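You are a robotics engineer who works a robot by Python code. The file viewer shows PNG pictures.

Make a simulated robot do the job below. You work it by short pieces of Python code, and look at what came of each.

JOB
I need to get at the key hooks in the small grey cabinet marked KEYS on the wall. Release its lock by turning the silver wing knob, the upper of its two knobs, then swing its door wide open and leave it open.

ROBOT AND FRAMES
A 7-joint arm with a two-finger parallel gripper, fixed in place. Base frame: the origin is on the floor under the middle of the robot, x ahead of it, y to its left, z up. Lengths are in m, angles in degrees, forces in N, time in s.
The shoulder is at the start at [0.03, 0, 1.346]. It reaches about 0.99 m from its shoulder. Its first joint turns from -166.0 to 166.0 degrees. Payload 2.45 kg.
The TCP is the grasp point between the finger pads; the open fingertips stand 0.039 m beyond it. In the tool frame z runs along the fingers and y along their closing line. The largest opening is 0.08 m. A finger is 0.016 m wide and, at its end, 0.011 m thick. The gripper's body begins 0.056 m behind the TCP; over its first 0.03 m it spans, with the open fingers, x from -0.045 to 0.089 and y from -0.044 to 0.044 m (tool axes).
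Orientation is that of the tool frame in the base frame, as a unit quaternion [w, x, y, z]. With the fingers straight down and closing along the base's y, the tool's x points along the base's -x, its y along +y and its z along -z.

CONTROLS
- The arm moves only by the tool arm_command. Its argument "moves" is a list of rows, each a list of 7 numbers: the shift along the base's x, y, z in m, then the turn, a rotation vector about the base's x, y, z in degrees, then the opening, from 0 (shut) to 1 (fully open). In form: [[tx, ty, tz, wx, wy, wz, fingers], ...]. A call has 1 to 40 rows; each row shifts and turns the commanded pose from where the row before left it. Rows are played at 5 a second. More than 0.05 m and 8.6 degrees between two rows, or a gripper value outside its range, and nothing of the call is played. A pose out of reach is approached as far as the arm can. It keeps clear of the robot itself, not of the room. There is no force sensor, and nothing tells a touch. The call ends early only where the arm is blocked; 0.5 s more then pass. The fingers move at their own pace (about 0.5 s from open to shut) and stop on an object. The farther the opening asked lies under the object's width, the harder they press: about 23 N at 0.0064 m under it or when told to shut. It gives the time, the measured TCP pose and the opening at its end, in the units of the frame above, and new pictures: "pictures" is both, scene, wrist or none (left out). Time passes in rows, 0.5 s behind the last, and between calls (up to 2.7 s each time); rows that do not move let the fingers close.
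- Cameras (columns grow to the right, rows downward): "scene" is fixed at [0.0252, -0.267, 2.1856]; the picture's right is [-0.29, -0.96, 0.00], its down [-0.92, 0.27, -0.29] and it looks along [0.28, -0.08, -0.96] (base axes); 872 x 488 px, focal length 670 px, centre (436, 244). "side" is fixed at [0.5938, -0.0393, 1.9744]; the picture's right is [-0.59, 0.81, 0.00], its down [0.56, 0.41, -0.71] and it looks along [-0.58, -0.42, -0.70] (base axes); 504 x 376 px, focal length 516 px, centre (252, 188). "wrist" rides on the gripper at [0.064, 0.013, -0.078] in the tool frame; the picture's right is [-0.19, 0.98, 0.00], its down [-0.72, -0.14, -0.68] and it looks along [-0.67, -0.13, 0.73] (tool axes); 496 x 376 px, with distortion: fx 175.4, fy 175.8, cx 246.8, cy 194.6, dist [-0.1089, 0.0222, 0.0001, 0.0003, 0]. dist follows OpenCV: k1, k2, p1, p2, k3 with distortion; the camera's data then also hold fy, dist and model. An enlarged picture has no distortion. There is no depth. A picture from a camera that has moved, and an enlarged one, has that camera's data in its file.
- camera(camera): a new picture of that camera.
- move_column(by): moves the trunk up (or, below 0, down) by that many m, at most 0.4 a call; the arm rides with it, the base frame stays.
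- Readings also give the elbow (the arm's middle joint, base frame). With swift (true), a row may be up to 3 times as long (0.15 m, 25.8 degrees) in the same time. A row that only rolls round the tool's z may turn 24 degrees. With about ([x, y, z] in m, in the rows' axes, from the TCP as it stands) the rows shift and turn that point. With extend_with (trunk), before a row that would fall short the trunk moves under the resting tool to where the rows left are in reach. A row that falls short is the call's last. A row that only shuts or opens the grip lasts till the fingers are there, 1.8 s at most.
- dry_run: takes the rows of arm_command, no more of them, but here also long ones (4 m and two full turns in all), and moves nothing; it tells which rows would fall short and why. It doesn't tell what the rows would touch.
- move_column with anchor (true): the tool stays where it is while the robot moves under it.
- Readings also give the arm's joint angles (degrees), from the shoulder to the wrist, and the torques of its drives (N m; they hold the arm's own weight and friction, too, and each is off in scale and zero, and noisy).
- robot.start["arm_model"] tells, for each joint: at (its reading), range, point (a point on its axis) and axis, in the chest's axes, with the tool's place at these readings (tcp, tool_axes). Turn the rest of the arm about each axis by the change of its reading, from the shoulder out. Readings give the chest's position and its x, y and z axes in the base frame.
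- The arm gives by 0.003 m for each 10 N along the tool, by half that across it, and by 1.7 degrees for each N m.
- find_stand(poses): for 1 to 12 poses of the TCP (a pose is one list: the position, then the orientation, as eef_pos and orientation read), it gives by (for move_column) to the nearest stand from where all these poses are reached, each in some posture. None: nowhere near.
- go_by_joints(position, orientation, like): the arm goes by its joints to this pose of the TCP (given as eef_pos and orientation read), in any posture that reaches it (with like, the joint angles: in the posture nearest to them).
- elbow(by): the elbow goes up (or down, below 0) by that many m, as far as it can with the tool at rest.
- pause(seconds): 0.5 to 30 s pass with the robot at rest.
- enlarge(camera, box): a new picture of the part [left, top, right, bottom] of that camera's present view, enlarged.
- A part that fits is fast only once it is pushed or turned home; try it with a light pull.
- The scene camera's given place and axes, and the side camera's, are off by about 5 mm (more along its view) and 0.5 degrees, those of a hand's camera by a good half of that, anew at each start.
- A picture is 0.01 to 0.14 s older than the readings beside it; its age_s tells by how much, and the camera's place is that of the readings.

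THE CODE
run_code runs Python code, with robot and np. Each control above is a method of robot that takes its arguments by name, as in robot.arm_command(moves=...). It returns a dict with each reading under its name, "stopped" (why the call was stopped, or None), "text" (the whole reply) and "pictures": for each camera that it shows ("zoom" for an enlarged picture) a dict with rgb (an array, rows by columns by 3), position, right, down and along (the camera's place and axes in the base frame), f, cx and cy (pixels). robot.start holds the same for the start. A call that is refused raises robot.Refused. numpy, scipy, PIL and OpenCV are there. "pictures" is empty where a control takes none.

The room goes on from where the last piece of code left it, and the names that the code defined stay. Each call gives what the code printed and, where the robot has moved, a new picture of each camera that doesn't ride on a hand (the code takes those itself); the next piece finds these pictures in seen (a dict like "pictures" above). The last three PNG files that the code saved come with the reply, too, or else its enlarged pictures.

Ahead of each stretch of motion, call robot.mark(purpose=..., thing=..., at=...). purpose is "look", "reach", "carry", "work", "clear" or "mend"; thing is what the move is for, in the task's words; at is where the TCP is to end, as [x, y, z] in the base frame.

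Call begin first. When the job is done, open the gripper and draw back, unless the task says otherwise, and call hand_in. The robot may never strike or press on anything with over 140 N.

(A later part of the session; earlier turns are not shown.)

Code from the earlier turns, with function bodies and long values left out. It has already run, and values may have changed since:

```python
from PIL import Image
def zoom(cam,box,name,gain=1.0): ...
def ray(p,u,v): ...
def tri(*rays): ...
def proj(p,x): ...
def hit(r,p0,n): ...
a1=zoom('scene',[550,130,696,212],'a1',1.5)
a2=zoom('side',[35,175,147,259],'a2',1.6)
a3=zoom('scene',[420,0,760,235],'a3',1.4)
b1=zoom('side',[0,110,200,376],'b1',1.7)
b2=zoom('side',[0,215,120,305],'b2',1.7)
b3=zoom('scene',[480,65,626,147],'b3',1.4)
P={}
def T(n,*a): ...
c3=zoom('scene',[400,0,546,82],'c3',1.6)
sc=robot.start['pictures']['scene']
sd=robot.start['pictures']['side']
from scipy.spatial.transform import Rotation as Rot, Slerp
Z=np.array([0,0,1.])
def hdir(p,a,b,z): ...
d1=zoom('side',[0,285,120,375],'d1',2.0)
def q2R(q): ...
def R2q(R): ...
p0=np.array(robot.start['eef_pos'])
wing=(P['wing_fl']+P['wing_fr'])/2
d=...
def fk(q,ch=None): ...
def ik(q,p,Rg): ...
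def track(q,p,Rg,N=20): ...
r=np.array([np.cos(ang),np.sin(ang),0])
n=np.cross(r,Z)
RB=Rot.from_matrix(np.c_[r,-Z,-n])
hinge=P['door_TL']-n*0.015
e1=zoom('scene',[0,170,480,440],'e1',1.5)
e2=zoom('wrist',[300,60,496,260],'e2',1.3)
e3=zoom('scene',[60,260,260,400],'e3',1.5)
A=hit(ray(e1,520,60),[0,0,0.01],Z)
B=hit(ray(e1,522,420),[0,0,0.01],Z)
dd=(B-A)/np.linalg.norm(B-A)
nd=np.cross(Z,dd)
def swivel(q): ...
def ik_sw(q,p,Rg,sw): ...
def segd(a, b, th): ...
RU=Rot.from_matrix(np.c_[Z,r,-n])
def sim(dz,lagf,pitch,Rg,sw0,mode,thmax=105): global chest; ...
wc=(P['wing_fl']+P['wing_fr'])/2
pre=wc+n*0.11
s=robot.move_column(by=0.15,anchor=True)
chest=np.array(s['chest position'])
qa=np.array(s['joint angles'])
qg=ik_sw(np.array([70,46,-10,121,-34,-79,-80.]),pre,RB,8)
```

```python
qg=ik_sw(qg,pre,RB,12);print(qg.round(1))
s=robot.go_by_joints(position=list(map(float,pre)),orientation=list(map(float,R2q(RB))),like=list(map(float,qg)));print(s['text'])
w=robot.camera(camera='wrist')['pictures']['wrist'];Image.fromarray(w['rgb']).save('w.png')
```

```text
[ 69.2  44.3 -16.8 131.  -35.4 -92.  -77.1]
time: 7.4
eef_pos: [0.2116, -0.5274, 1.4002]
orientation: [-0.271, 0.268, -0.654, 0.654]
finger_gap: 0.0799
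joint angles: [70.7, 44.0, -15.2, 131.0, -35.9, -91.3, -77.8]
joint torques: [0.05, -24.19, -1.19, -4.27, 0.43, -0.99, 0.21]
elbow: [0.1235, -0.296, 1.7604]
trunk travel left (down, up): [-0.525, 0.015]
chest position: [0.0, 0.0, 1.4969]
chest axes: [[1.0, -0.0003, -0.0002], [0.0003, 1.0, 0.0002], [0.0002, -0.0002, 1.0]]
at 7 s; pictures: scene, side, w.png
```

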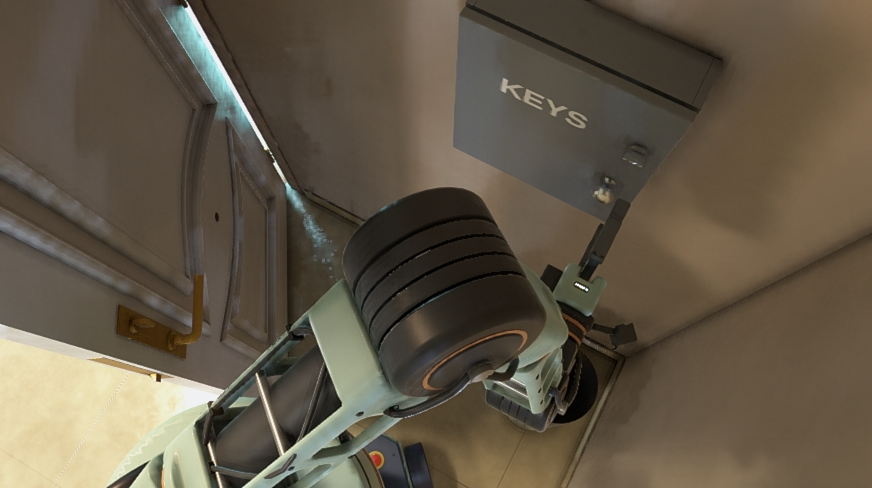

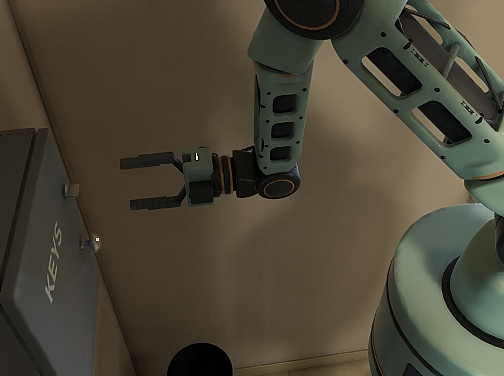

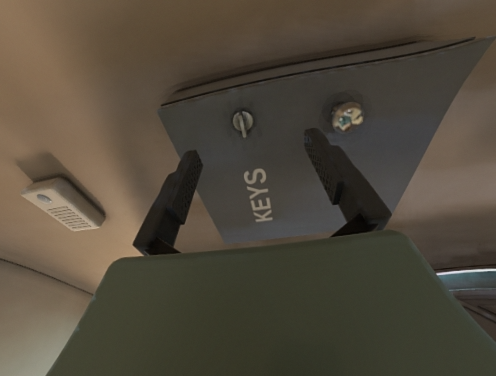

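```python
s1=s
f1=zoom('wrist',[205,85,285,146],'f1',1.7)
f2=zoom('side',[50,130,210,250],'f2',1.8)
f3=zoom('wrist',[305,85,385,146],'f3',1.7)
print({k:v for k,v in f1.items() if k!='rgb'})
print('wing',proj(f1,wc),proj(f1,P['wing_base']),'knob',proj(f3,P['knob_head']))
pe=np.array(s['eef_pos']);Re=q2R(s['orientation'])
for y in(-.04,.04):
    for x in(-.008,.008):print(x,y,proj(f2,pe+Re.apply([x,y,.039])))
```

```text
f1 (375, 496, 3) 997.0 259.0 653.4
f2 (376, 504, 3) 1618.4 634.3 181.7
f3 (375, 496, 3) 911.6 -306.0 632.5
{'position': array([ 0.1106, -0.5182,  1.3865]), 'right': array([ 0.1394,  0.1378, -0.9806]), 'down': array([0.0279, 0.9893, 0.1428]), 'along': array([ 0.9899, -0.0473,  0.134 ]), 'f': 997.0, 'cx': 259.0, 'cy': 653.4, 'age_s': 0.04}
wing [257.3133 223.3637] [250.3381 185.25  ] knob [313.8239 164.8409]
-0.008 -0.04 [215.1347 127.543 ]
0.008 -0.04 [216.2839 106.0578]
-0.008 0.04 [242.5849 240.8819]
0.008 0.04 [243.2962 219.2929]
at 7 s; pictures: f1.png, f2.png, f3.png
```

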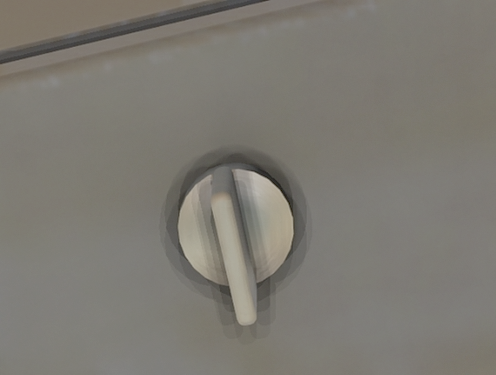

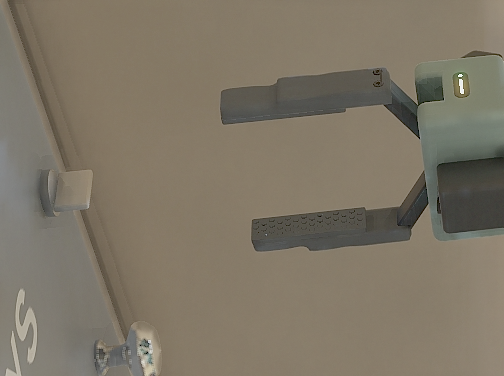

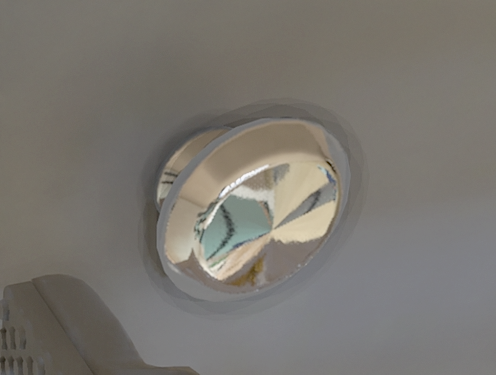

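```python
g1=zoom('scene',[540,185,686,267],'g1',2.0)
g2=zoom('wrist',[165,110,345,246],'g2',2.0)
g3=zoom('side',[105,145,195,220],'g3',2.0)
for g in(g1,g2,g3):
  print()
  for y in(-.04,.04):
    for x in(-.008,.008):print(x,y,proj(g,pe+Re.apply([x,y,.039])))
```

```text
g1 (488, 872, 3) 3989.6 -617.4 351.1
g2 (375, 496, 3) 457.0 224.2 234.4
g3 (376, 504, 3) 2589.5 763.4 215.6

-0.008 -0.04 [422.5631  56.4518]
0.008 -0.04 [495.8615  92.4333]
-0.008 0.04 [330.5646 188.4302]
0.008 0.04 [397.2002 221.5861]

-0.008 -0.04 [100.0811 171.1825]
0.008 -0.04 [ 79.1414 125.8393]
-0.008 0.04 [364.2617 126.752 ]
0.008 0.04 [365.0578  73.5191]

-0.008 -0.04 [ 92.7199 128.9469]
0.008 -0.04 [94.5588 94.5697]
-0.008 0.04 [136.6413 310.2933]
0.008 0.04 [137.7794 275.7501]
at 7 s; pictures: g1.png, g2.png, g3.png
```

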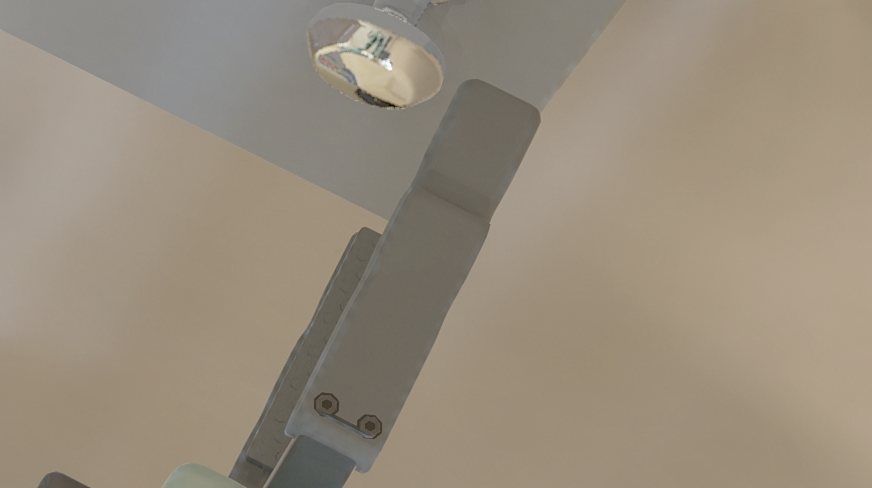

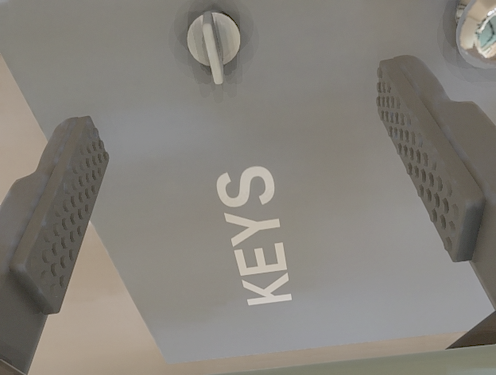

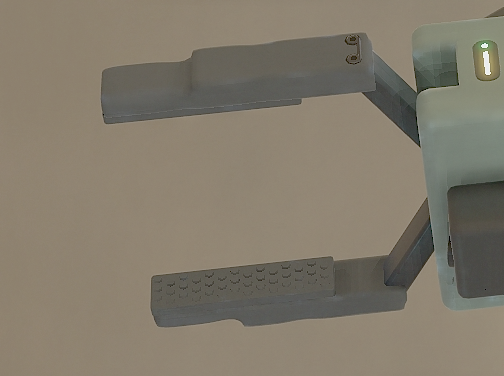

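```python
from scipy.optimize import least_squares
def camname(p):
    if np.linalg.norm(np.array(p['position'])-sc['position'])<1e-3:return 0
    if np.linalg.norm(np.array(p['position'])-sd['position'])<1e-3:return 1
    return 2
def corr(p,c):
    i=camname(p);M=np.c_[p['right'],p['down'],p['along']];t=c[6*i:6*i+3];w=c[6*i+3:6*i+6]
    M2=M@Rot.from_rotvec(w).as_matrix()
    o=dict(p);o['position']=np.array(p['position'])+M@t;o['right'],o['down'],o['along']=M2.T
    return o
OB={'K_tl':[(b3,140,77),(b2,188,311),(g2,247,305)],
'K_bl':[(b3,126,153),(b2,217,370),(g2,291,301)],
'K_tr':[(b3,260,133),(b2,200,236),(g2,242,279)],
'K_br':[(b3,247,210),(b2,228,292)],
'E_tl':[(b3,279,142),(b2,202,223),(g2,241,275)],
'E_bl':[(b3,260,216),(b2,230,283),(g2,288,269)],
'Y_tr':[(b3,523,257),(b2,226,84)],
'wing_fl':[(a1,437,160),(a2,193,92),(f1,239,324)],
'wing_fr':[(a1,549,211),(a2,199,42),(f1,211,194)],
'knob_face':[(f3,272,236),(a1,311,402)],
}
tp=lambda x,y,z=.039:pe+Re.apply([x,y,z])
CT=[(g2,109,157,tp(-.008,-.04)),(g2,91,116,tp(.008,-.04)),(g2,377,104,tp(-.008,.04)),(g2,379,61,tp(.008,.04)),
(g1,466,76,tp(-.008,-.05)),(g1,543,112,tp(.008,-.05)),(g1,360,226,tp(-.008,.04)),
(g3,104,124,tp(-.008,-.04)),(g3,150,276,tp(.008,.04)),(g3,153,305,tp(-.008,.04))]
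def bundle(OB,CT,show=True):
    names=list(OB);x0=np.r_[np.zeros(18),np.concatenate([tri(*[ray(*o) for o in OB[k]])[0] for k in names])]
    sig=np.array([.005,.005,.008]+[np.radians(.5)]*3);sig=np.r_[sig,sig,sig*.6]
    def res(x):
        c=x[:18];out=list(c/sig)
        for j,k in enumerate(names):
            X=x[18+3*j:21+3*j]
            for p,u,v in OB[k]:
                dist=np.linalg.norm(X-p['position'])
                out+=list((proj(corr(p,c),X)-[u,v])/p['f']*dist/(0.002 if k=='knob_face' and camname(p)==0 else 0.0006))
        for p,u,v,X in CT:
            dist=np.linalg.norm(X-p['position'])
            out+=list((proj(corr(p,c),X)-[u,v])/p['f']*dist/0.0009)
        return np.array(out)
    so=least_squares(res,x0,x_scale=.005);c=so.x[:18]
    Q={k:so.x[18+3*j:21+3*j] for j,k in enumerate(names)}
    if show:
        print('cam',(c/sig).round(1));print('res',so.fun[18:].round(1))
        for k,v in Q.items():print(k,v,round(v@r,4),round(v@n,4))
    return c,Q
C,Q=bundle(OB,CT)
print('tcp',pe@r,pe@n,pe[2])
```

```text
cam [ 0.3 -0.7  0.2  0.6 -1.   0.1  0.1 -0.  -0.3 -0.2 -0.6  0.4 -1.1  1.2
  0.2 -0.1  0.  -0.2]
res [-0.  -0.4 -0.  -0.6  0.6  0.3 -0.4 -0.3  0.4 -0.1  0.  -0.5  0.  -0.
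 -0.1 -0.2  0.2  0.2  0.1 -0.1  0.1  0.1  0.1  0.1  0.1  0.2 -0.2 -0.1
  0.3  0.3 -0.   0.5 -0.4  0.  -0.1  0.1 -0.2 -0.1 -0.1  0.5 -0.6 -0.3
  0.2  0.3 -0.6  0.7 -0.8 -0.4  0.  -0.  -0.2 -0.4 -1.6  0.2  0.2  0.5
 -0.6 -1.5 -0.1  3.  -0.1 -1.   0.7 -0.5  0.2 -0.4  1.1 -0.7  1.2  1.2
  1.  -1.  -0.5  1.1]
K_tl [ 0.4483 -0.4768  1.426 ] 0.019 -0.6542
K_bl [ 0.4485 -0.4762  1.394 ] 0.0185 -0.6539
K_tr [ 0.4282 -0.4974  1.425 ] 0.0478 -0.6546
K_br [ 0.4274 -0.498   1.3932] 0.0488 -0.6545
E_tl [ 0.4248 -0.5006  1.4252] 0.0525 -0.6544
E_bl [ 0.4249 -0.5004  1.393 ] 0.0522 -0.6544
Y_tr [ 0.3834 -0.5411  1.4255] 0.1103 -0.6539
wing_fl [ 0.3051 -0.5895  1.4114] 0.2 -0.6329
wing_fr [ 0.2874 -0.6075  1.4113] 0.2252 -0.6332
knob_face [ 0.2973 -0.5833  1.2945] 0.2012 -0.6231
tcp 0.22239195671342613 -0.5229408547715253 1.4002
at 7 s; pictures: none, as the robot has not moved
```

```python
def cur(s):return np.array(s['eef_pos']),q2R(s['orientation'])
cmd=[pre.copy(),RB,1.0]
def rows_to(way,step=0.03,dang=6.0):
    # way: list of (pos,Rot,grip); returns rows from the commanded pose
    p,R,g=cmd;rows=[]
    for p2,R2,g2_ in way:
        rv=(R2*R.inv()).as_rotvec(degrees=True);dp=p2-p
        N=int(max(1,np.ceil(np.linalg.norm(dp)/step-1e-6),np.ceil(np.linalg.norm(rv)/dang-1e-6)))
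        for i in range(N):rows.append([float(v) for v in np.r_[dp/N,rv/N,g+(g2_-g)*(i+1)/N]])
        p,R,g=p2,R2,g2_
    return rows,[p.copy(),R,g]
def go(way,step=0.03,dang=6.0,**k):
    global cmd
    rows,c2=rows_to(way,step,dang)
    s=robot.arm_command(moves=rows,**k);cmd=c2
    print(s['text']);p,R=cur(s)
    print('err',p-cmd[0],(R*cmd[1].inv()).as_rotvec(degrees=True))
    return s
def W(a,b,z):return r*a+n*b+Z*z
wc=W(0.2126,-0.633,1.4087)
robot.mark(purpose='reach',thing='silver wing knob',at=list(map(float,wc+n*0.04)))
s=go([(wc+n*0.071,RB,0.25)],step=0.012)
s2=s;pe2,Re2=cur(s)
h1=zoom('wrist',[190,85,310,176],'h1',1.8)
h2=zoom('side',[50,155,134,218],'h2',2.0)
h3=zoom('scene',[555,130,701,212],'h3',1.8)
```

```text
time: 8.9
eef_pos: [0.2449, -0.5496, 1.4084]
orientation: [0.273, -0.268, 0.654, -0.653]
finger_gap: 0.0196
joint angles: [68.1, 43.4, -13.6, 126.8, -32.6, -86.3, -76.2]
joint torques: [-0.12, -25.24, -1.4, -4.26, 0.59, -0.76, 0.09]
elbow: [0.1363, -0.29, 1.7626]
joints allow a turn about the tool's z of: [360.0, -190.0]
trunk travel left (down, up): [-0.525, 0.015]
chest position: [-0.0001, 0.0001, 1.4969]
chest axes: [[1.0, -0.0001, -0.0003], [0.0001, 1.0, 0.0001], [0.0003, -0.0001, 1.0]]
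err [-0.0012 -0.0014 -0.0003] [ 0.2295 -0.3434  0.0718]
h1 (375, 496, 3) 676.8 234.7 446.7
h2 (376, 504, 3) 3082.8 1206.9 197.0
h3 (488, 872, 3) 3989.6 -706.6 678.4
at 9 s; pictures: scene, side, h1.png, h2.png, h3.png
```

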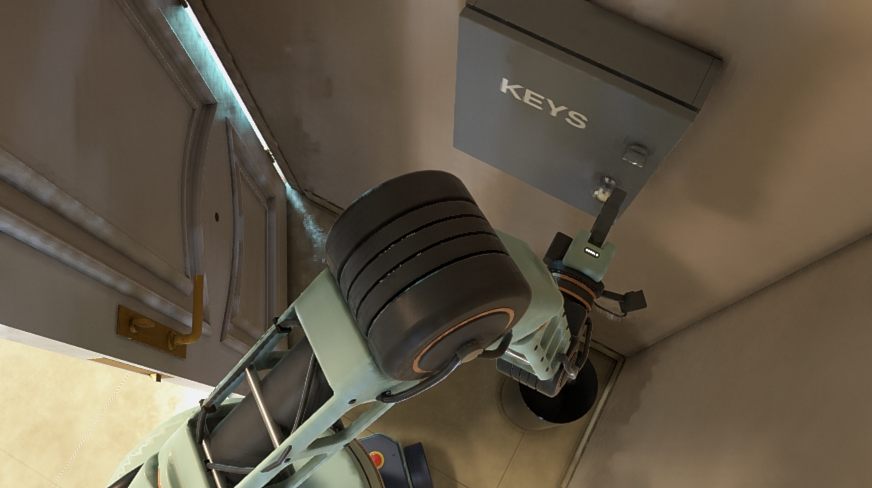

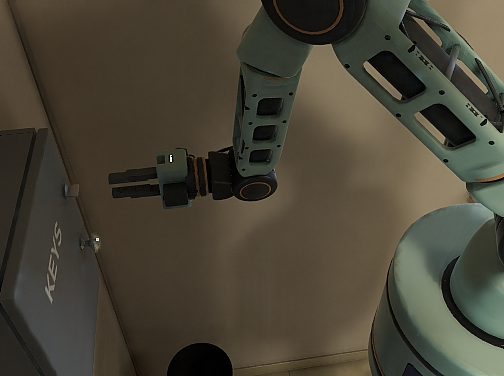

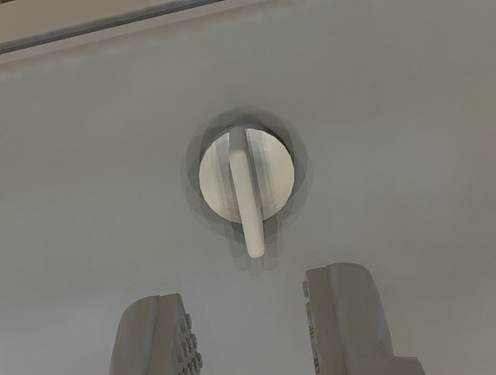

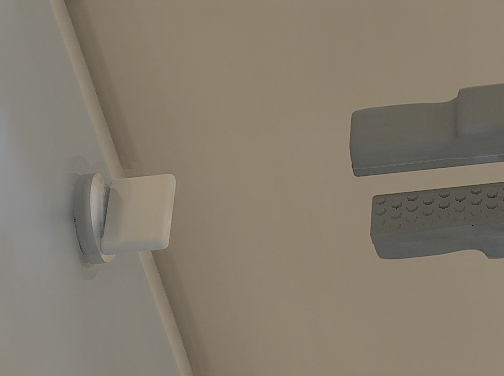

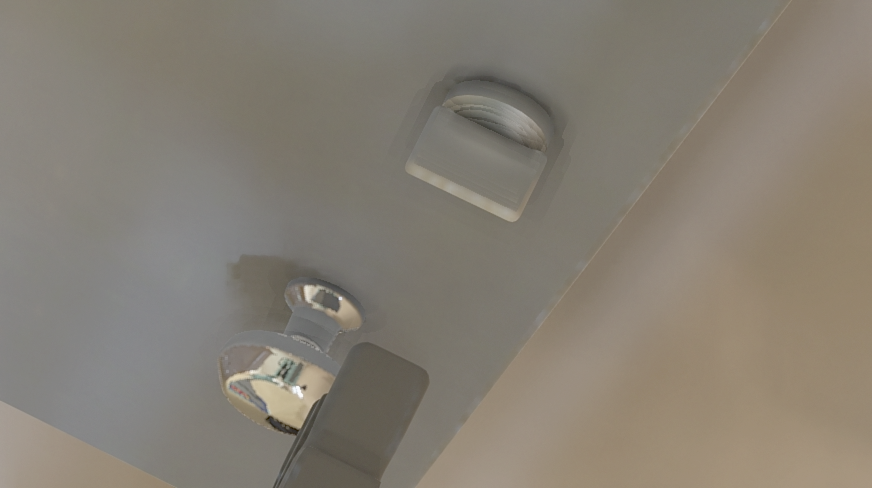

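```python
def Tc(*a):return tri(*[ray(corr(p,C),u,v) for p,u,v in a])
for nm,ob in dict(up_outer_xm=[(h3,359,340),(h2,351,143)],up_outer_xp=[(h3,432,374),(h2,352,110),(h1,128,303)],up_pad_xp=[(h1,180,293),(h2,357,141)],lo_pad_xp=[(h1,305,270),(h2,372,196)],up_pad_xm=[(h1,201,357),(h2,353,176)],
   wing_fl=[(h1,248,256),(h2,169,245),(h3,407,160)],wing_fr=[(h1,229,151),(h2,177,174),(h3,519,211)]).items():
    x,e=Tc(*ob);print(nm,Re2.inv().apply(x-pe2),np.round(e,4),round(x@r,4),round(x@n,4),round(x[2],4))
h4=zoom('side',[100,140,220,230],'h4',2.0)
```

```text
up_outer_xm [-0.0078 -0.0235  0.0193] [0.0007 0.0007] 0.2068 -0.5815 1.432
up_outer_xp [ 0.0075 -0.0206  0.0203] [0.0008 0.001  0.0015] 0.2221 -0.5825 1.429
up_pad_xp [ 0.006  -0.0116  0.0213] [0.0004 0.0004] 0.2205 -0.5834 1.42
lo_pad_xp [0.0064 0.0091 0.0212] [0.0006 0.0006] 0.2208 -0.5834 1.3993
up_pad_xm [-0.0074 -0.0113  0.0216] [0.0006 0.0006] 0.2072 -0.5838 1.4198
wing_fl [-0.015  -0.0026  0.0705] [0.0002 0.0007 0.0007] 0.1994 -0.6326 1.4112
wing_fr [ 0.0104 -0.003   0.0705] [0.0009 0.0005 0.0009] 0.2248 -0.6327 1.4114
h4 (376, 504, 3) 2157.9 636.4 200.5
at 9 s; pictures: h4.png
```

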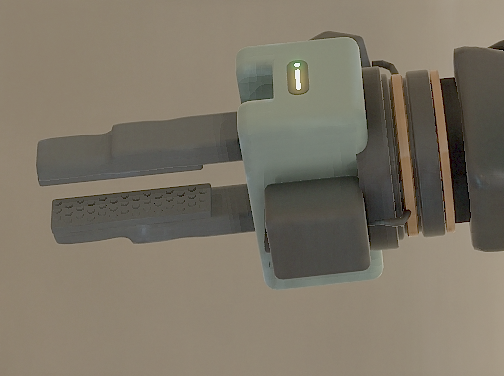

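```python
gp=W(0.2120,-0.6265,1.408)
robot.mark(purpose='reach',thing='silver wing knob',at=list(map(float,gp)))
s=go([(gp+n*0.02,RB,0.19),(gp+n*0.006,RB,0.19),(gp,RB,0.19),(gp,RB,0.19),(gp,RB,0.0)],step=0.016)
s3=s;pe3,Re3=cur(s);print(pe3@r,pe3@n)
i1=zoom('wrist',[190,110,310,201],'i1',1.8)
i2=zoom('side',[50,155,134,218],'i2',2.0)
i3=zoom('scene',[555,130,701,212],'i3',1.8)
```

```text
time: 11.0
eef_pos: [0.2916, -0.5937, 1.4094]
orientation: [-0.271, 0.269, -0.652, 0.654]
finger_gap: 0.0038
joint angles: [65.3, 46.0, -12.0, 117.4, -28.9, -79.2, -74.1]
joint torques: [-0.05, -24.08, -2.13, -4.29, 0.4, 0.01, 0.23]
elbow: [0.1575, -0.2915, 1.7511]
joints allow a turn about the tool's z of: [360.0, -190.0]
trunk travel left (down, up): [-0.525, 0.015]
chest position: [0.0, 0.0002, 1.4964]
chest axes: [[1.0, -0.0002, -0.0002], [0.0002, 1.0, 0.0], [0.0002, 0.0, 1.0]]
err [-0.0005 -0.0003  0.0014] [-0.088  -0.2118  0.0279]
0.2125240548314604 -0.6263735116669561
i1 (375, 496, 3) 697.2 234.6 349.3
i2 (376, 504, 3) 3082.8 1206.9 197.0
i3 (488, 872, 3) 3989.6 -706.6 678.4
at 11 s; pictures: scene, side, i1.png, i2.png, i3.png
```

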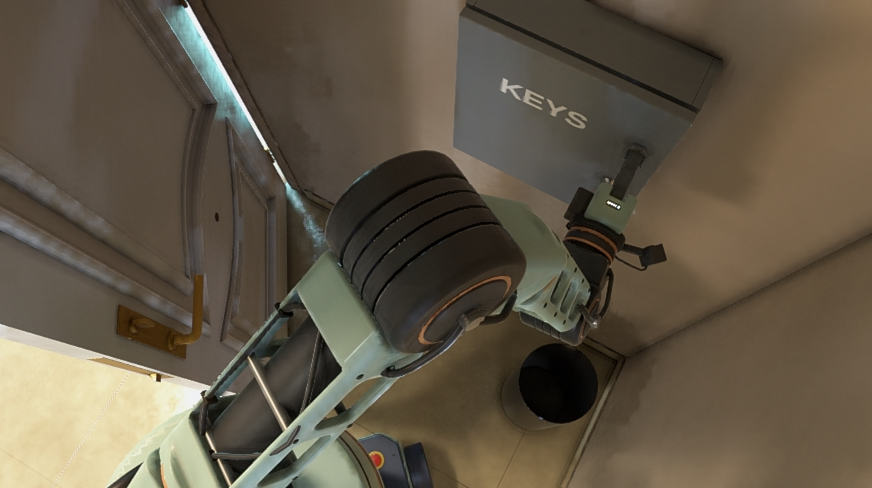

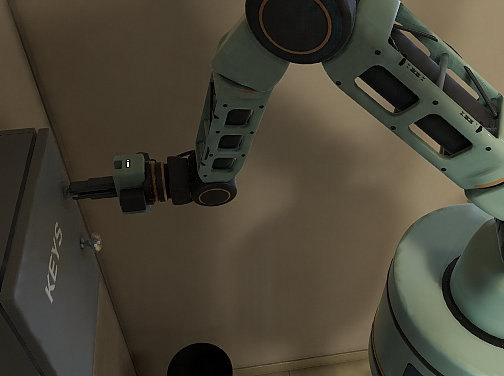

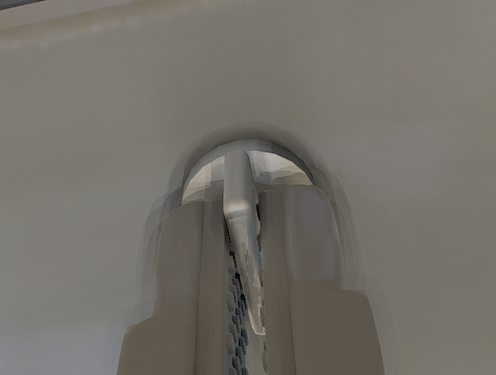

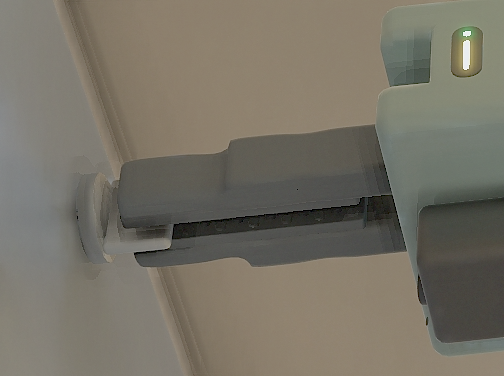

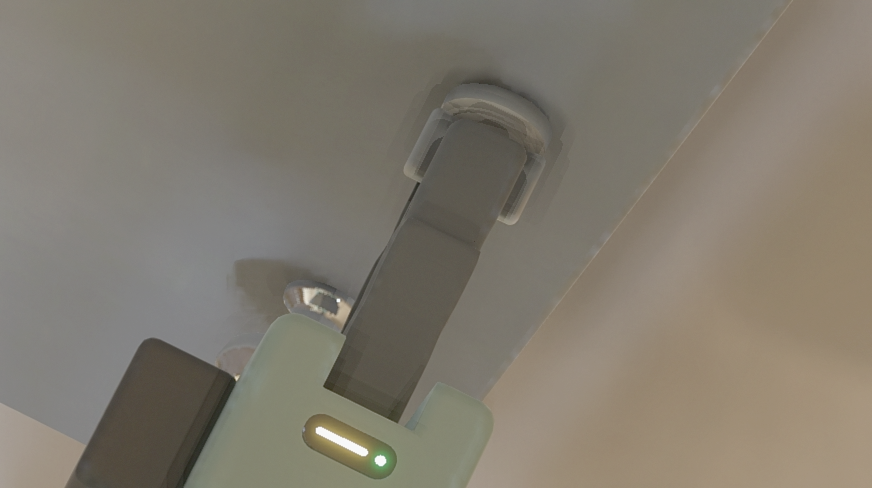

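```python
gp=W(0.2124,-0.6265,1.4093)
robot.mark(purpose='work',thing='silver wing knob',at=list(map(float,gp)))
def Rw(a):return Rot.from_rotvec(n*np.radians(a))*RB
s=go([(gp,Rw(10),0.0)],dang=5)
i1=zoom('wrist',[190,110,310,201],'i1',1.8)
i2=zoom('side',[50,155,134,218],'i2',2.0)
i3=zoom('scene',[555,130,701,212],'i3',1.8)
```

```text
time: 12.1
eef_pos: [0.2915, -0.5936, 1.4095]
orientation: [-0.213, 0.327, -0.628, 0.673]
finger_gap: 0.0038
joint angles: [62.9, 46.2, -14.9, 117.5, -28.3, -79.7, -82.3]
joint torques: [0.3, -28.09, -1.84, -6.44, 0.99, -1.03, 0.09]
elbow: [0.1673, -0.2921, 1.7519]
joints allow a turn about the tool's z of: [360.0, -180.0]
trunk travel left (down, up): [-0.525, 0.015]
chest position: [0.0002, 0.0, 1.4963]
chest axes: [[1.0, -0.0001, -0.0003], [0.0001, 1.0, 0.0002], [0.0003, -0.0002, 1.0]]
err [-0.0003  0.0001  0.0002] [0.162  0.0824 0.1682]
i1 (375, 496, 3) 697.2 234.6 349.3
i2 (376, 504, 3) 3082.8 1206.9 197.0
i3 (488, 872, 3) 3989.6 -706.6 678.4
at 12 s; pictures: scene, side, i1.png, i2.png, i3.png
```

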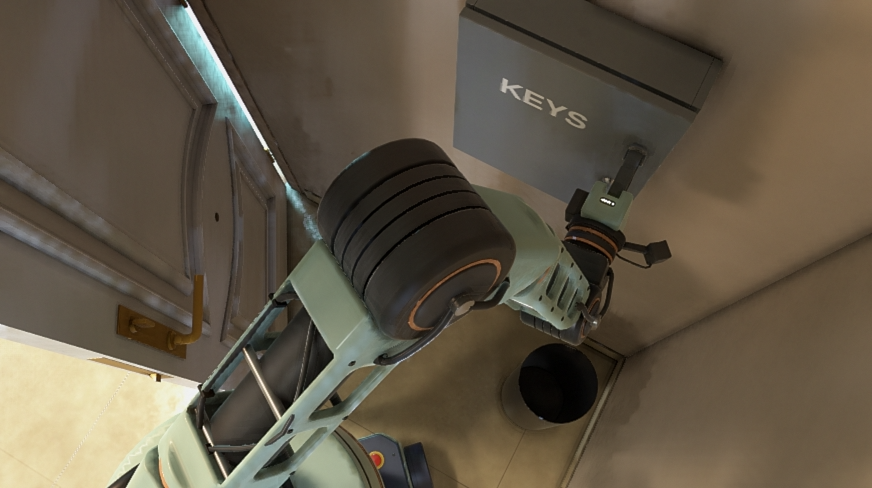

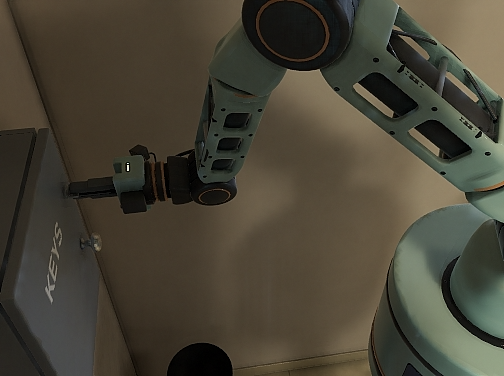

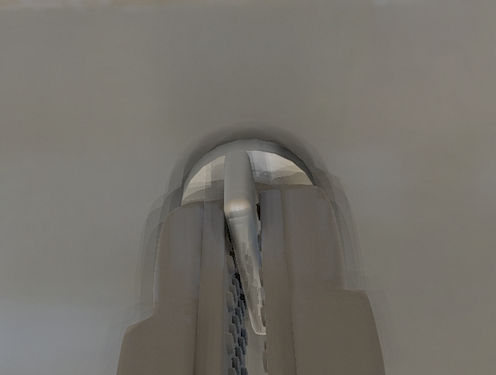

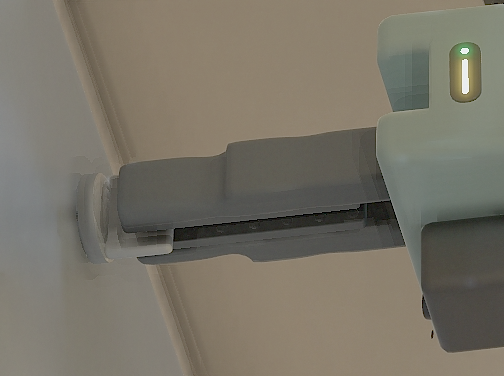

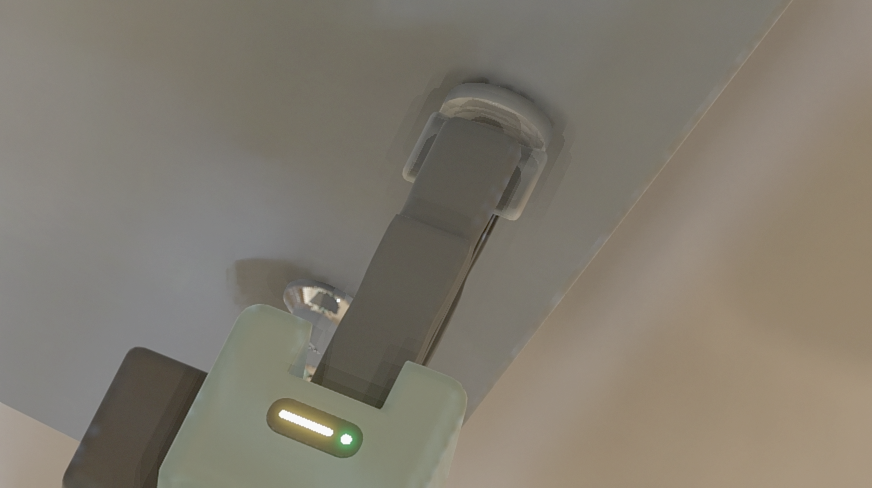

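```python
s=go([(gp,Rw(60),0.0)],dang=8.4)
ok=abs(s['finger_gap']-0.0038)<0.0006 and abs(s['joint torques'][6])<0.4 and not s['stopped']
print('ok',ok)
if ok:
    s=go([(gp,Rw(88),0.0)],dang=7)
i1=zoom('wrist',[190,110,310,201],'i1',1.8)
i2=zoom('side',[50,155,134,218],'i2',2.0)
i3=zoom('scene',[555,130,701,212],'i3',1.8)
```

```text
time: 13.8
eef_pos: [0.2918, -0.5942, 1.4094]
orientation: [0.091, 0.563, -0.431, 0.699]
finger_gap: 0.0038
joint angles: [51.7, 49.5, -28.6, 117.4, -24.8, -83.8, -123.8]
joint torques: [-0.37, -27.65, -4.62, -6.4, 1.12, -1.23, 0.12]
elbow: [0.2201, -0.2724, 1.7322]
joints allow a turn about the tool's z of: [360.0, -130.0]
trunk travel left (down, up): [-0.525, 0.015]
chest position: [0.0002, -0.0002, 1.496]
chest axes: [[1.0, -0.0001, -0.0003], [0.0001, 1.0, 0.0003], [0.0003, -0.0003, 1.0]]
err [ 0.     -0.0005  0.0001] [0.2498 0.2243 0.247 ]
ok True
time: 15.1
eef_pos: [0.2918, -0.5942, 1.4094]
orientation: [0.258, 0.65, -0.283, 0.657]
finger_gap: 0.0038
joint angles: [45.1, 52.8, -37.0, 117.4, -21.6, -86.3, -145.6]
joint torques: [-0.55, -27.36, -6.68, -6.09, 1.25, -1.1, 0.14]
elbow: [0.2541, -0.2597, 1.719]
joints allow a turn about the tool's z of: [360.0, -100.0]
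trunk travel left (down, up): [-0.525, 0.015]
chest position: [0.0003, -0.0003, 1.496]
chest axes: [[1.0, -0.0002, -0.0003], [0.0002, 1.0, 0.0003], [0.0003, -0.0003, 1.0]]
err [ 0.     -0.0005  0.0001] [0.2394 0.1148 0.1326]
i1 (375, 496, 3) 697.2 234.6 349.3
i2 (376, 504, 3) 3082.8 1206.9 197.0
i3 (488, 872, 3) 3989.6 -706.6 678.4
at 15 s; pictures: scene, side, i1.png, i2.png, i3.png
```

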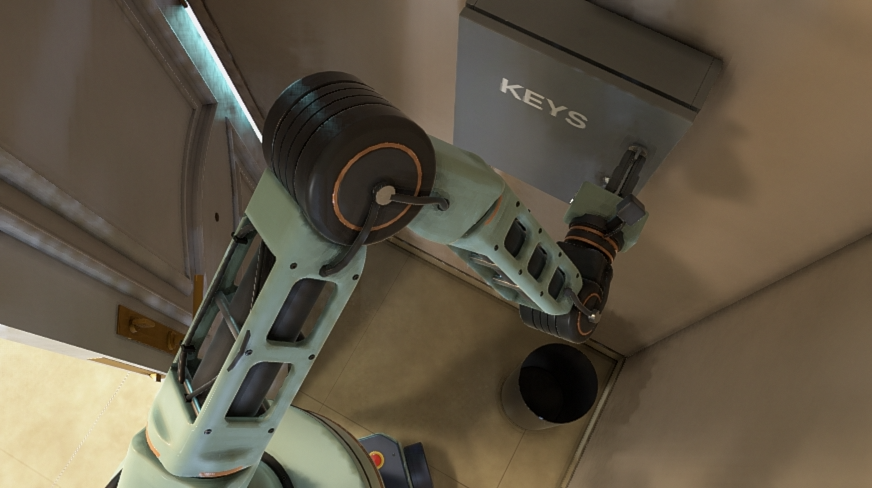

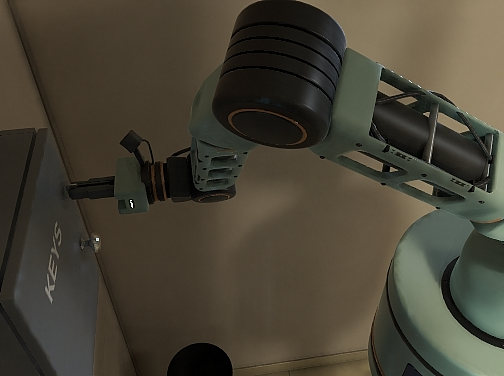

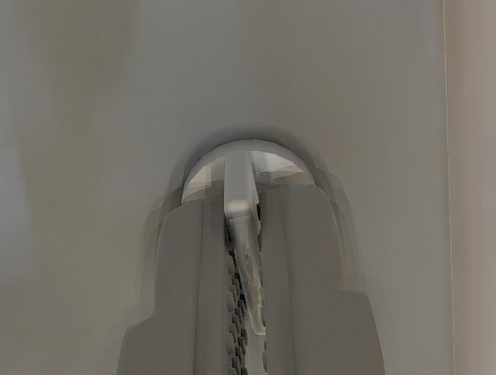

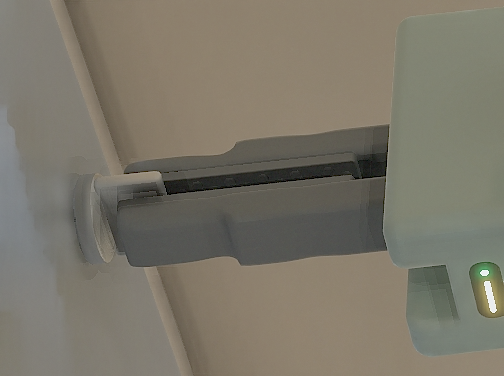

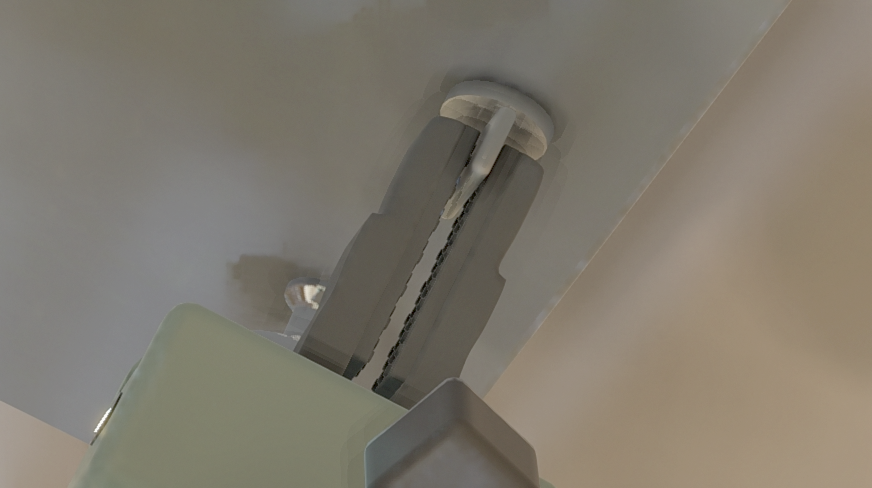

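```python
s4=s;qn=np.array(s['joint angles']);chest=np.array(s['chest position'])
for nm,ob in dict(head=[(a1,316,384),(a2,272,302)],base=[(a1,354,305),(a2,211,308)],TLf=[(c3,356,90),(d1,58,64)],TLb=[(c3,389,40),(d1,0,71)],TR=[(a3,655,248),(b1,69,27)],BR=[(a3,485,468),(b1,141,229)]).items():
    x,e=Tc(*ob);Q[nm]=x;print(nm,np.round(e,4),round(x@r,4),round(x@n,4),round(x[2],4))
print(Q['knob_face']@r,Q['knob_face'][2])
K=W(0.2035,-0.631,1.2925);hinge=W(-0.050,-0.669,1.29)
def sim2(roll,pitch,lagf,thmax=105,lead=0):
    print('--- roll',roll,'pitch',pitch,'lag',lagf)
    q=track(qn,gp+n*.035,Rw(88),3)
    Rp=Rot.from_rotvec(-r*np.radians(pitch))*Rw(roll)
    q=track(q,K-Rp.apply([0,0,.05]),Rp);q=track(q,K-Rp.apply([0,0,.014]),Rp,3);print(' knob',q.round(0),round(swivel(q)))
    for th in range(15,thmax+1,15):
        Rz=Rot.from_rotvec(-Z*np.radians(th));kk=hinge+Rz.apply(K-hinge)
        Rt=Rot.from_rotvec(-Z*np.radians(th*(1-lagf)))*Rp
        q=track(q,kk-Rt.apply([0,0,.014]),Rt,4);J=fk(q)[2]
        if th in(45,75,90,105):print('  ',th,q.round(0),'sw',round(swivel(q)),J[3][0].round(2),J[5][0].round(2),'clr',round((J[5][0]-A)@nd,3),round((J[3][0]-A)@nd,3),round(segd(J[3][0],J[5][0],th),3))
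for a in((88,0,0),(88,10,0),(88,15,0.1),(88,20,0),(0,0,0),(0,0,.25),(45,10,0)):sim2(*a)
```

```text
head [0.0006 0.0006] 0.2029 -0.6308 1.2936
base [0.0006 0.0006] 0.2025 -0.6532 1.2947
TLf [0.0015 0.0015] -0.0493 -0.657 1.5052
TLb [0.0012 0.0012] -0.0491 -0.6711 1.5048
TR [0.0025 0.0025] 0.2481 -0.658 1.5078
BR [0.0007 0.0007] 0.2454 -0.6544 1.1573
0.20116049730039084 1.2944611418598653
--- roll 88 pitch 0 lag 0
 knob [  49.   67.  -30.  113.  -14.  -95. -151.] 30
   45 [  39.   61.   -0.  138.   53. -102. -163.] sw 0 [ 0.32 -0.23  1.66] [ 0.25 -0.18  1.29] clr 0.322 0.359 0.224
   75 [  31.   62.   19.  122.   99. -106. -172.] sw -19 [ 0.36 -0.19  1.65] [ 0.42 -0.09  1.29] clr 0.197 0.302 0.183
   90 [  29.   65.   23.  107.  115. -113. -177.] sw -23 [ 0.37 -0.17  1.63] [ 0.51 -0.08  1.29] clr 0.165 0.284 0.143
   105 [  26.   71.   24.   88.  127. -122. -181.] sw -24 [ 0.39 -0.16  1.6 ] [ 0.6  -0.09  1.29] clr 0.157 0.268 0.089
--- roll 88 pitch 10 lag 0
 knob [  46.   63.  -34.  115.  -20.  -84. -148.] 32
   45 [  28.   55.  -11.  141.   52.  -82. -160.] sw 10 [ 0.34 -0.17  1.7 ] [ 0.25 -0.19  1.33] clr 0.325 0.295 0.252
   75 [  19.   54.    5.  125.  105.  -84. -178.] sw -5 [ 0.36 -0.11  1.7 ] [ 0.41 -0.09  1.33] clr 0.2 0.226 0.234
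   90 [  17.   57.    9.  110.  122.  -93. -185.] sw -8 [ 0.38 -0.1   1.68] [ 0.51 -0.08  1.33] clr 0.168 0.216 0.193
   105 [  17.   63.   10.   92.  136. -105. -189.] sw -9 [ 0.4  -0.1   1.65] [ 0.6  -0.09  1.33] clr 0.159 0.212 0.136
--- roll 88 pitch 15 lag 0.1
 knob [  44.   61.  -36.  116.  -24.  -79. -146.] 33
   45 [  24.   53.  -18.  144.   43.  -75. -156.] sw 16 [ 0.34 -0.15  1.71] [ 0.24 -0.19  1.35] clr 0.333 0.273 0.248
   75 [  11.   50.   -2.  131.  100.  -73. -177.] sw 2 [ 0.36 -0.07  1.72] [ 0.39 -0.08  1.35] clr 0.197 0.186 0.246
   90 [  10.   53.    2.  117.  119.  -82. -186.] sw -2 [ 0.37 -0.06  1.71] [ 0.48 -0.06  1.35] clr 0.156 0.175 0.213
   105 [  10.   58.    4.   99.  133.  -93. -193.] sw -4 [ 0.39 -0.06  1.68] [ 0.57 -0.06  1.35] clr 0.136 0.172 0.164
--- roll 88 pitch 20 lag 0
 knob [  43.   60.  -37.  116.  -27.  -73. -143.] 33
   45 [  16.   52.  -25.  143.   46.  -62. -155.] sw 21 [ 0.35 -0.11  1.72] [ 0.25 -0.2   1.37] clr 0.335 0.231 0.243
   75 [   3.   49.  -13.  128.  112.  -62. -185.] sw 10 [ 0.36 -0.03  1.73] [ 0.41 -0.1   1.37] clr 0.209 0.147 0.243
   90 [   4.   52.   -8.  113.  132.  -75. -194.] sw 6 [ 0.37 -0.03  1.72] [ 0.5  -0.09  1.37] clr 0.176 0.147 0.222
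   105 [   6.   58.   -6.   95.  146.  -89. -198.] sw 5 [ 0.39 -0.04  1.68] [ 0.59 -0.1   1.37] clr 0.166 0.153 0.172
--- roll 0 pitch 0 lag 0
 knob [ 68.  61.  -8. 113. -27. -88. -81.] 8
   45 [  63.   65.   22.  138.   40. -119.  -92.] sw -24 [ 0.22 -0.34  1.63] [ 0.25 -0.18  1.29] clr 0.322 0.48 0.148
   75 [  57.   78.   47.  122.   85. -137.  -83.] sw -53 [ 0.27 -0.32  1.55] [ 0.42 -0.09  1.29] clr 0.197 0.454 0.03
   90 [  51.   83.   53.  107.  102. -141.  -77.] sw -59 [ 0.31 -0.3   1.52] [ 0.51 -0.08  1.29] clr 0.165 0.422 0.013
   105 [  45.   86.   55.   88.  114. -144.  -75.] sw -60 [ 0.34 -0.26  1.5 ] [ 0.6  -0.09  1.29] clr 0.157 0.382 0.0
--- roll 0 pitch 0 lag 0.25
 knob [ 68.  61.  -8. 113. -27. -88. -81.] 8
   45 [  64.   65.   16.  142.   24. -119.  -93.] sw -18 [ 0.21 -0.34  1.64] [ 0.21 -0.19  1.29] clr 0.335 0.486 0.146
   75 [  59.   79.   45.  133.   65. -140.  -89.] sw -54 [ 0.26 -0.33  1.55] [ 0.35 -0.07  1.29] clr 0.187 0.464 0.021
   90 [  53.   85.   54.  120.   79. -147.  -86.] sw -64 [ 0.3  -0.31  1.51] [ 0.44 -0.03  1.29] clr 0.134 0.434 0.002
   105 [  47.   89.   59.  104.   87. -150.  -86.] sw -68 [ 0.33 -0.27  1.48] [ 0.54 -0.02  1.29] clr 0.101 0.393 0.013
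--- roll 45 pitch 10 lag 0
 knob [  55.   59.  -22.  115.  -25.  -80. -114.] 20
   45 [  41.   54.    1.  141.   49.  -91. -124.] sw -1 [ 0.3  -0.23  1.7 ] [ 0.25 -0.19  1.33] clr 0.325 0.36 0.23
   75 [  31.   56.   19.  125.  100.  -95. -132.] sw -17 [ 0.34 -0.17  1.69] [ 0.41 -0.09  1.33] clr 0.2 0.295 0.194
   90 [  28.   60.   22.  110.  117. -103. -137.] sw -20 [ 0.36 -0.16  1.67] [ 0.51 -0.08  1.33] clr 0.168 0.278 0.156
   105 [  26.   65.   23.   92.  129. -112. -139.] sw -22 [ 0.38 -0.15  1.63] [ 0.6  -0.09  1.33] clr 0.159 0.265 0.106
at 15 s; pictures: none, as the robot has not moved
```

```python
K=W(0.2023,-0.631,1.294)
def Rk(roll,tilt):return Rw(roll)*Rot.from_rotvec([0,-np.radians(tilt),0])
def sim3(roll,tilt):
    Rp=Rk(roll,tilt);print('--- roll',roll,'tilt',tilt,Rp.apply([0,0,1]))
    q=track(qn,gp+n*.035,Rw(88),3)
    q=track(q,K-Rp.apply([0,0,.05]),Rp);q=track(q,K-Rp.apply([0,0,.014]),Rp,3);print(' knob',q.round(0),round(swivel(q)))
    for th in range(15,106,15):
        Rz=Rot.from_rotvec(-Z*np.radians(th));kk=hinge+Rz.apply(K-hinge);Rt=Rz*Rp
        q=track(q,kk-Rt.apply([0,0,.014]),Rt,4);J=fk(q)[2]
        if th in(30,45,90,105):print('  ',th,q.round(0),'sw',round(swivel(q)),J[3][0].round(2),J[5][0].round(2),'clr',round((J[5][0]-A)@nd,3),round((J[3][0]-A)@nd,3),round(segd(J[3][0],J[5][0],th),3))
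for a in((60,15),(60,20),(55,20),(65,15)):sim3(*a)
Rp=Rk(60,18);way=[(gp+n*.035,Rw(88),.4),(K-Rp.apply([0,0,.05]),Rp,.65),(K-Rp.apply([0,0,.014]),Rp,.65)]
for th in range(5,106,5):
    Rz=Rot.from_rotvec(-Z*np.radians(th));way.append((hinge+Rz.apply(K-Rp.apply([0,0,.014])-hinge),Rz*Rp,0))
print(robot.dry_run(moves=rows_to(way,1,90)[0])['text'])
```

```text
--- roll 60 tilt 15 [ 0.7735 -0.5929 -0.2241]
 knob [  53.   60.  -30.  113.  -34.  -82. -122.] 27
   30 [  43.   54.  -19.  140.    9.  -87. -132.] sw 17 [ 0.28 -0.25  1.7 ] [ 0.17 -0.27  1.34] clr 0.426 0.383 0.245
   45 [  36.   53.   -7.  145.   39.  -86. -134.] sw 7 [ 0.31 -0.21  1.71] [ 0.23 -0.19  1.34] clr 0.335 0.336 0.24
   90 [  22.   56.   16.  115.  114.  -93. -153.] sw -14 [ 0.36 -0.12  1.69] [ 0.49 -0.06  1.34] clr 0.157 0.239 0.181
   105 [  20.   61.   17.   97.  128. -103. -158.] sw -16 [ 0.38 -0.12  1.66] [ 0.58 -0.07  1.34] clr 0.142 0.23 0.131
--- roll 60 tilt 20 [ 0.7844 -0.5449 -0.2962]
 knob [  52.   59.  -31.  112.  -39.  -79. -119.] 28
   30 [  41.   52.  -23.  141.    3.  -81. -129.] sw 20 [ 0.28 -0.24  1.72] [ 0.17 -0.28  1.36] clr 0.435 0.372 0.243
   45 [  33.   51.  -13.  146.   33.  -80. -131.] sw 11 [ 0.31 -0.19  1.72] [ 0.22 -0.2   1.36] clr 0.343 0.318 0.243
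   90 [  16.   52.   10.  118.  115.  -84. -155.] sw -8 [ 0.36 -0.09  1.72] [ 0.48 -0.06  1.36] clr 0.157 0.208 0.197
   105 [  15.   57.   11.  100.  130.  -95. -160.] sw -10 [ 0.38 -0.09  1.68] [ 0.57 -0.07  1.36] clr 0.139 0.203 0.15
--- roll 55 tilt 20 [ 0.8023 -0.5271 -0.2802]
 knob [  54.   59.  -30.  112.  -41.  -80. -115.] 27
   30 [  44.   52.  -21.  140.    1.  -84. -126.] sw 18 [ 0.27 -0.25  1.71] [ 0.16 -0.28  1.35] clr 0.438 0.384 0.243
   45 [  36.   51.  -11.  146.   31.  -83. -127.] sw 9 [ 0.3  -0.2   1.72] [ 0.21 -0.2   1.35] clr 0.344 0.334 0.239
   90 [  19.   53.   13.  119.  112.  -87. -148.] sw -11 [ 0.36 -0.1   1.71] [ 0.47 -0.06  1.35] clr 0.154 0.223 0.189
   105 [  18.   58.   15.  100.  127.  -97. -154.] sw -13 [ 0.38 -0.1   1.68] [ 0.57 -0.06  1.35] clr 0.135 0.216 0.143
--- roll 65 tilt 15 [ 0.7593 -0.607  -0.2346]
 knob [  51.   60.  -31.  114.  -32.  -81. -126.] 28
   30 [  41.   54.  -20.  140.   11.  -85. -136.] sw 18 [ 0.28 -0.24  1.7 ] [ 0.18 -0.27  1.35] clr 0.424 0.373 0.248
   45 [  34.   53.   -9.  144.   40.  -84. -138.] sw 8 [ 0.31 -0.2   1.71] [ 0.23 -0.19  1.35] clr 0.334 0.323 0.246
   90 [  19.   55.   13.  115.  116.  -91. -159.] sw -11 [ 0.37 -0.11  1.7 ] [ 0.49 -0.07  1.35] clr 0.159 0.226 0.189
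   105 [  18.   60.   14.   96.  130. -102. -164.] sw -13 [ 0.39 -0.11  1.66] [ 0.59 -0.08  1.35] clr 0.145 0.22 0.138
every row is in reach
at 15 s; pictures: scene, side
```

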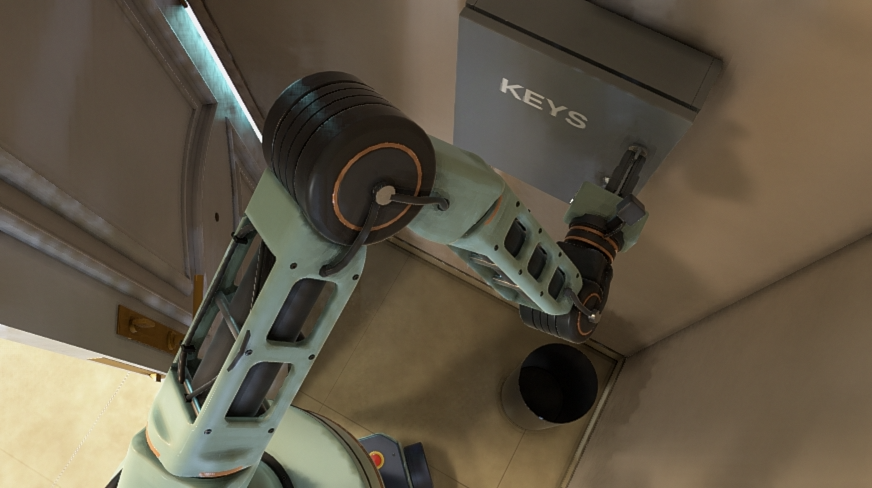

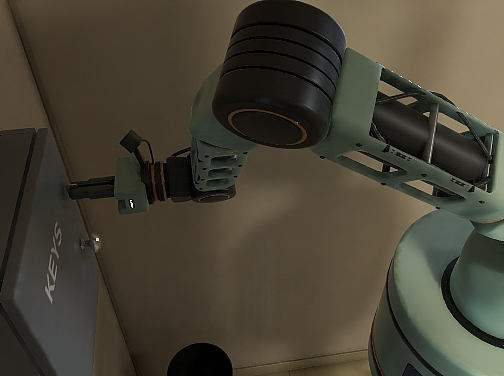

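```python
Rp=Rot.from_rotvec(-Z*np.radians(4))*Rk(62,15)
robot.mark(purpose='clear',thing='silver wing knob',at=list(map(float,gp+n*.035)))
s=go([(gp,Rw(88),0.17),(gp+n*.01,Rw(88),0.2),(gp+n*.035,Rw(88),0.35)],step=0.025)
robot.mark(purpose='reach',thing='lower pull knob of the cabinet door',at=list(map(float,K-Rp.apply([0,0,.014]))))
s=go([(K-Rp.apply([0,0,.052]),Rp,0.62)],step=0.022,dang=6)
s5=s;pe5,Re5=cur(s)
j1=zoom('wrist',[170,60,330,200],'j1',1.8)
j2=zoom('side',[45,175,165,265],'j2',2.0)
j3=zoom('scene',[530,135,700,230],'j3',1.8)
print(proj(corr(j1,C),K),proj(corr(j1,C),K+n*.008))
```

```text
time: 17.2
eef_pos: [0.2665, -0.5685, 1.4101]
orientation: [0.258, 0.65, -0.283, 0.657]
finger_gap: 0.0282
joint angles: [45.9, 51.3, -37.5, 122.9, -23.3, -90.8, -147.2]
joint torques: [0.66, -25.06, -4.99, -4.36, 0.9, -0.85, 0.1]
elbow: [0.2504, -0.2573, 1.7258]
joints allow a turn about the tool's z of: [360.0, -100.0]
trunk travel left (down, up): [-0.525, 0.015]
chest position: [0.0, 0.0002, 1.4965]
chest axes: [[1.0, -0.0002, -0.0001], [0.0002, 1.0, 0.0], [0.0001, 0.0, 1.0]]
err [-0.0006  0.0004  0.0008] [0.2394 0.1148 0.1326]
time: 18.9
eef_pos: [0.2644, -0.5584, 1.3072]
orientation: [0.071, 0.638, -0.455, 0.617]
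finger_gap: 0.0492
joint angles: [52.5, 57.0, -29.7, 120.5, -30.7, -83.5, -126.3]
joint torques: [-0.56, -27.0, -4.22, -4.3, 0.67, -0.71, 0.14]
elbow: [0.2328, -0.2977, 1.6903]
joints allow a turn about the tool's z of: [360.0, -120.0]
trunk travel left (down, up): [-0.525, 0.015]
chest position: [-0.0001, 0.001, 1.4956]
chest axes: [[1.0, -0.0001, -0.0002], [0.0001, 1.0, 0.0002], [0.0002, -0.0002, 1.0]]
err [-0.     -0.0025  0.0013] [ 0.0666 -0.0709 -0.1521]
j1 (375, 496, 3) 432.1 239.1 361.5
j2 (376, 504, 3) 2157.9 866.1 54.3
j3 (488, 872, 3) 3438.7 -482.2 559.5
[247.7528 231.1153] [250.7369 247.6543]
at 19 s; pictures: scene, side, j1.png, j2.png, j3.png
```

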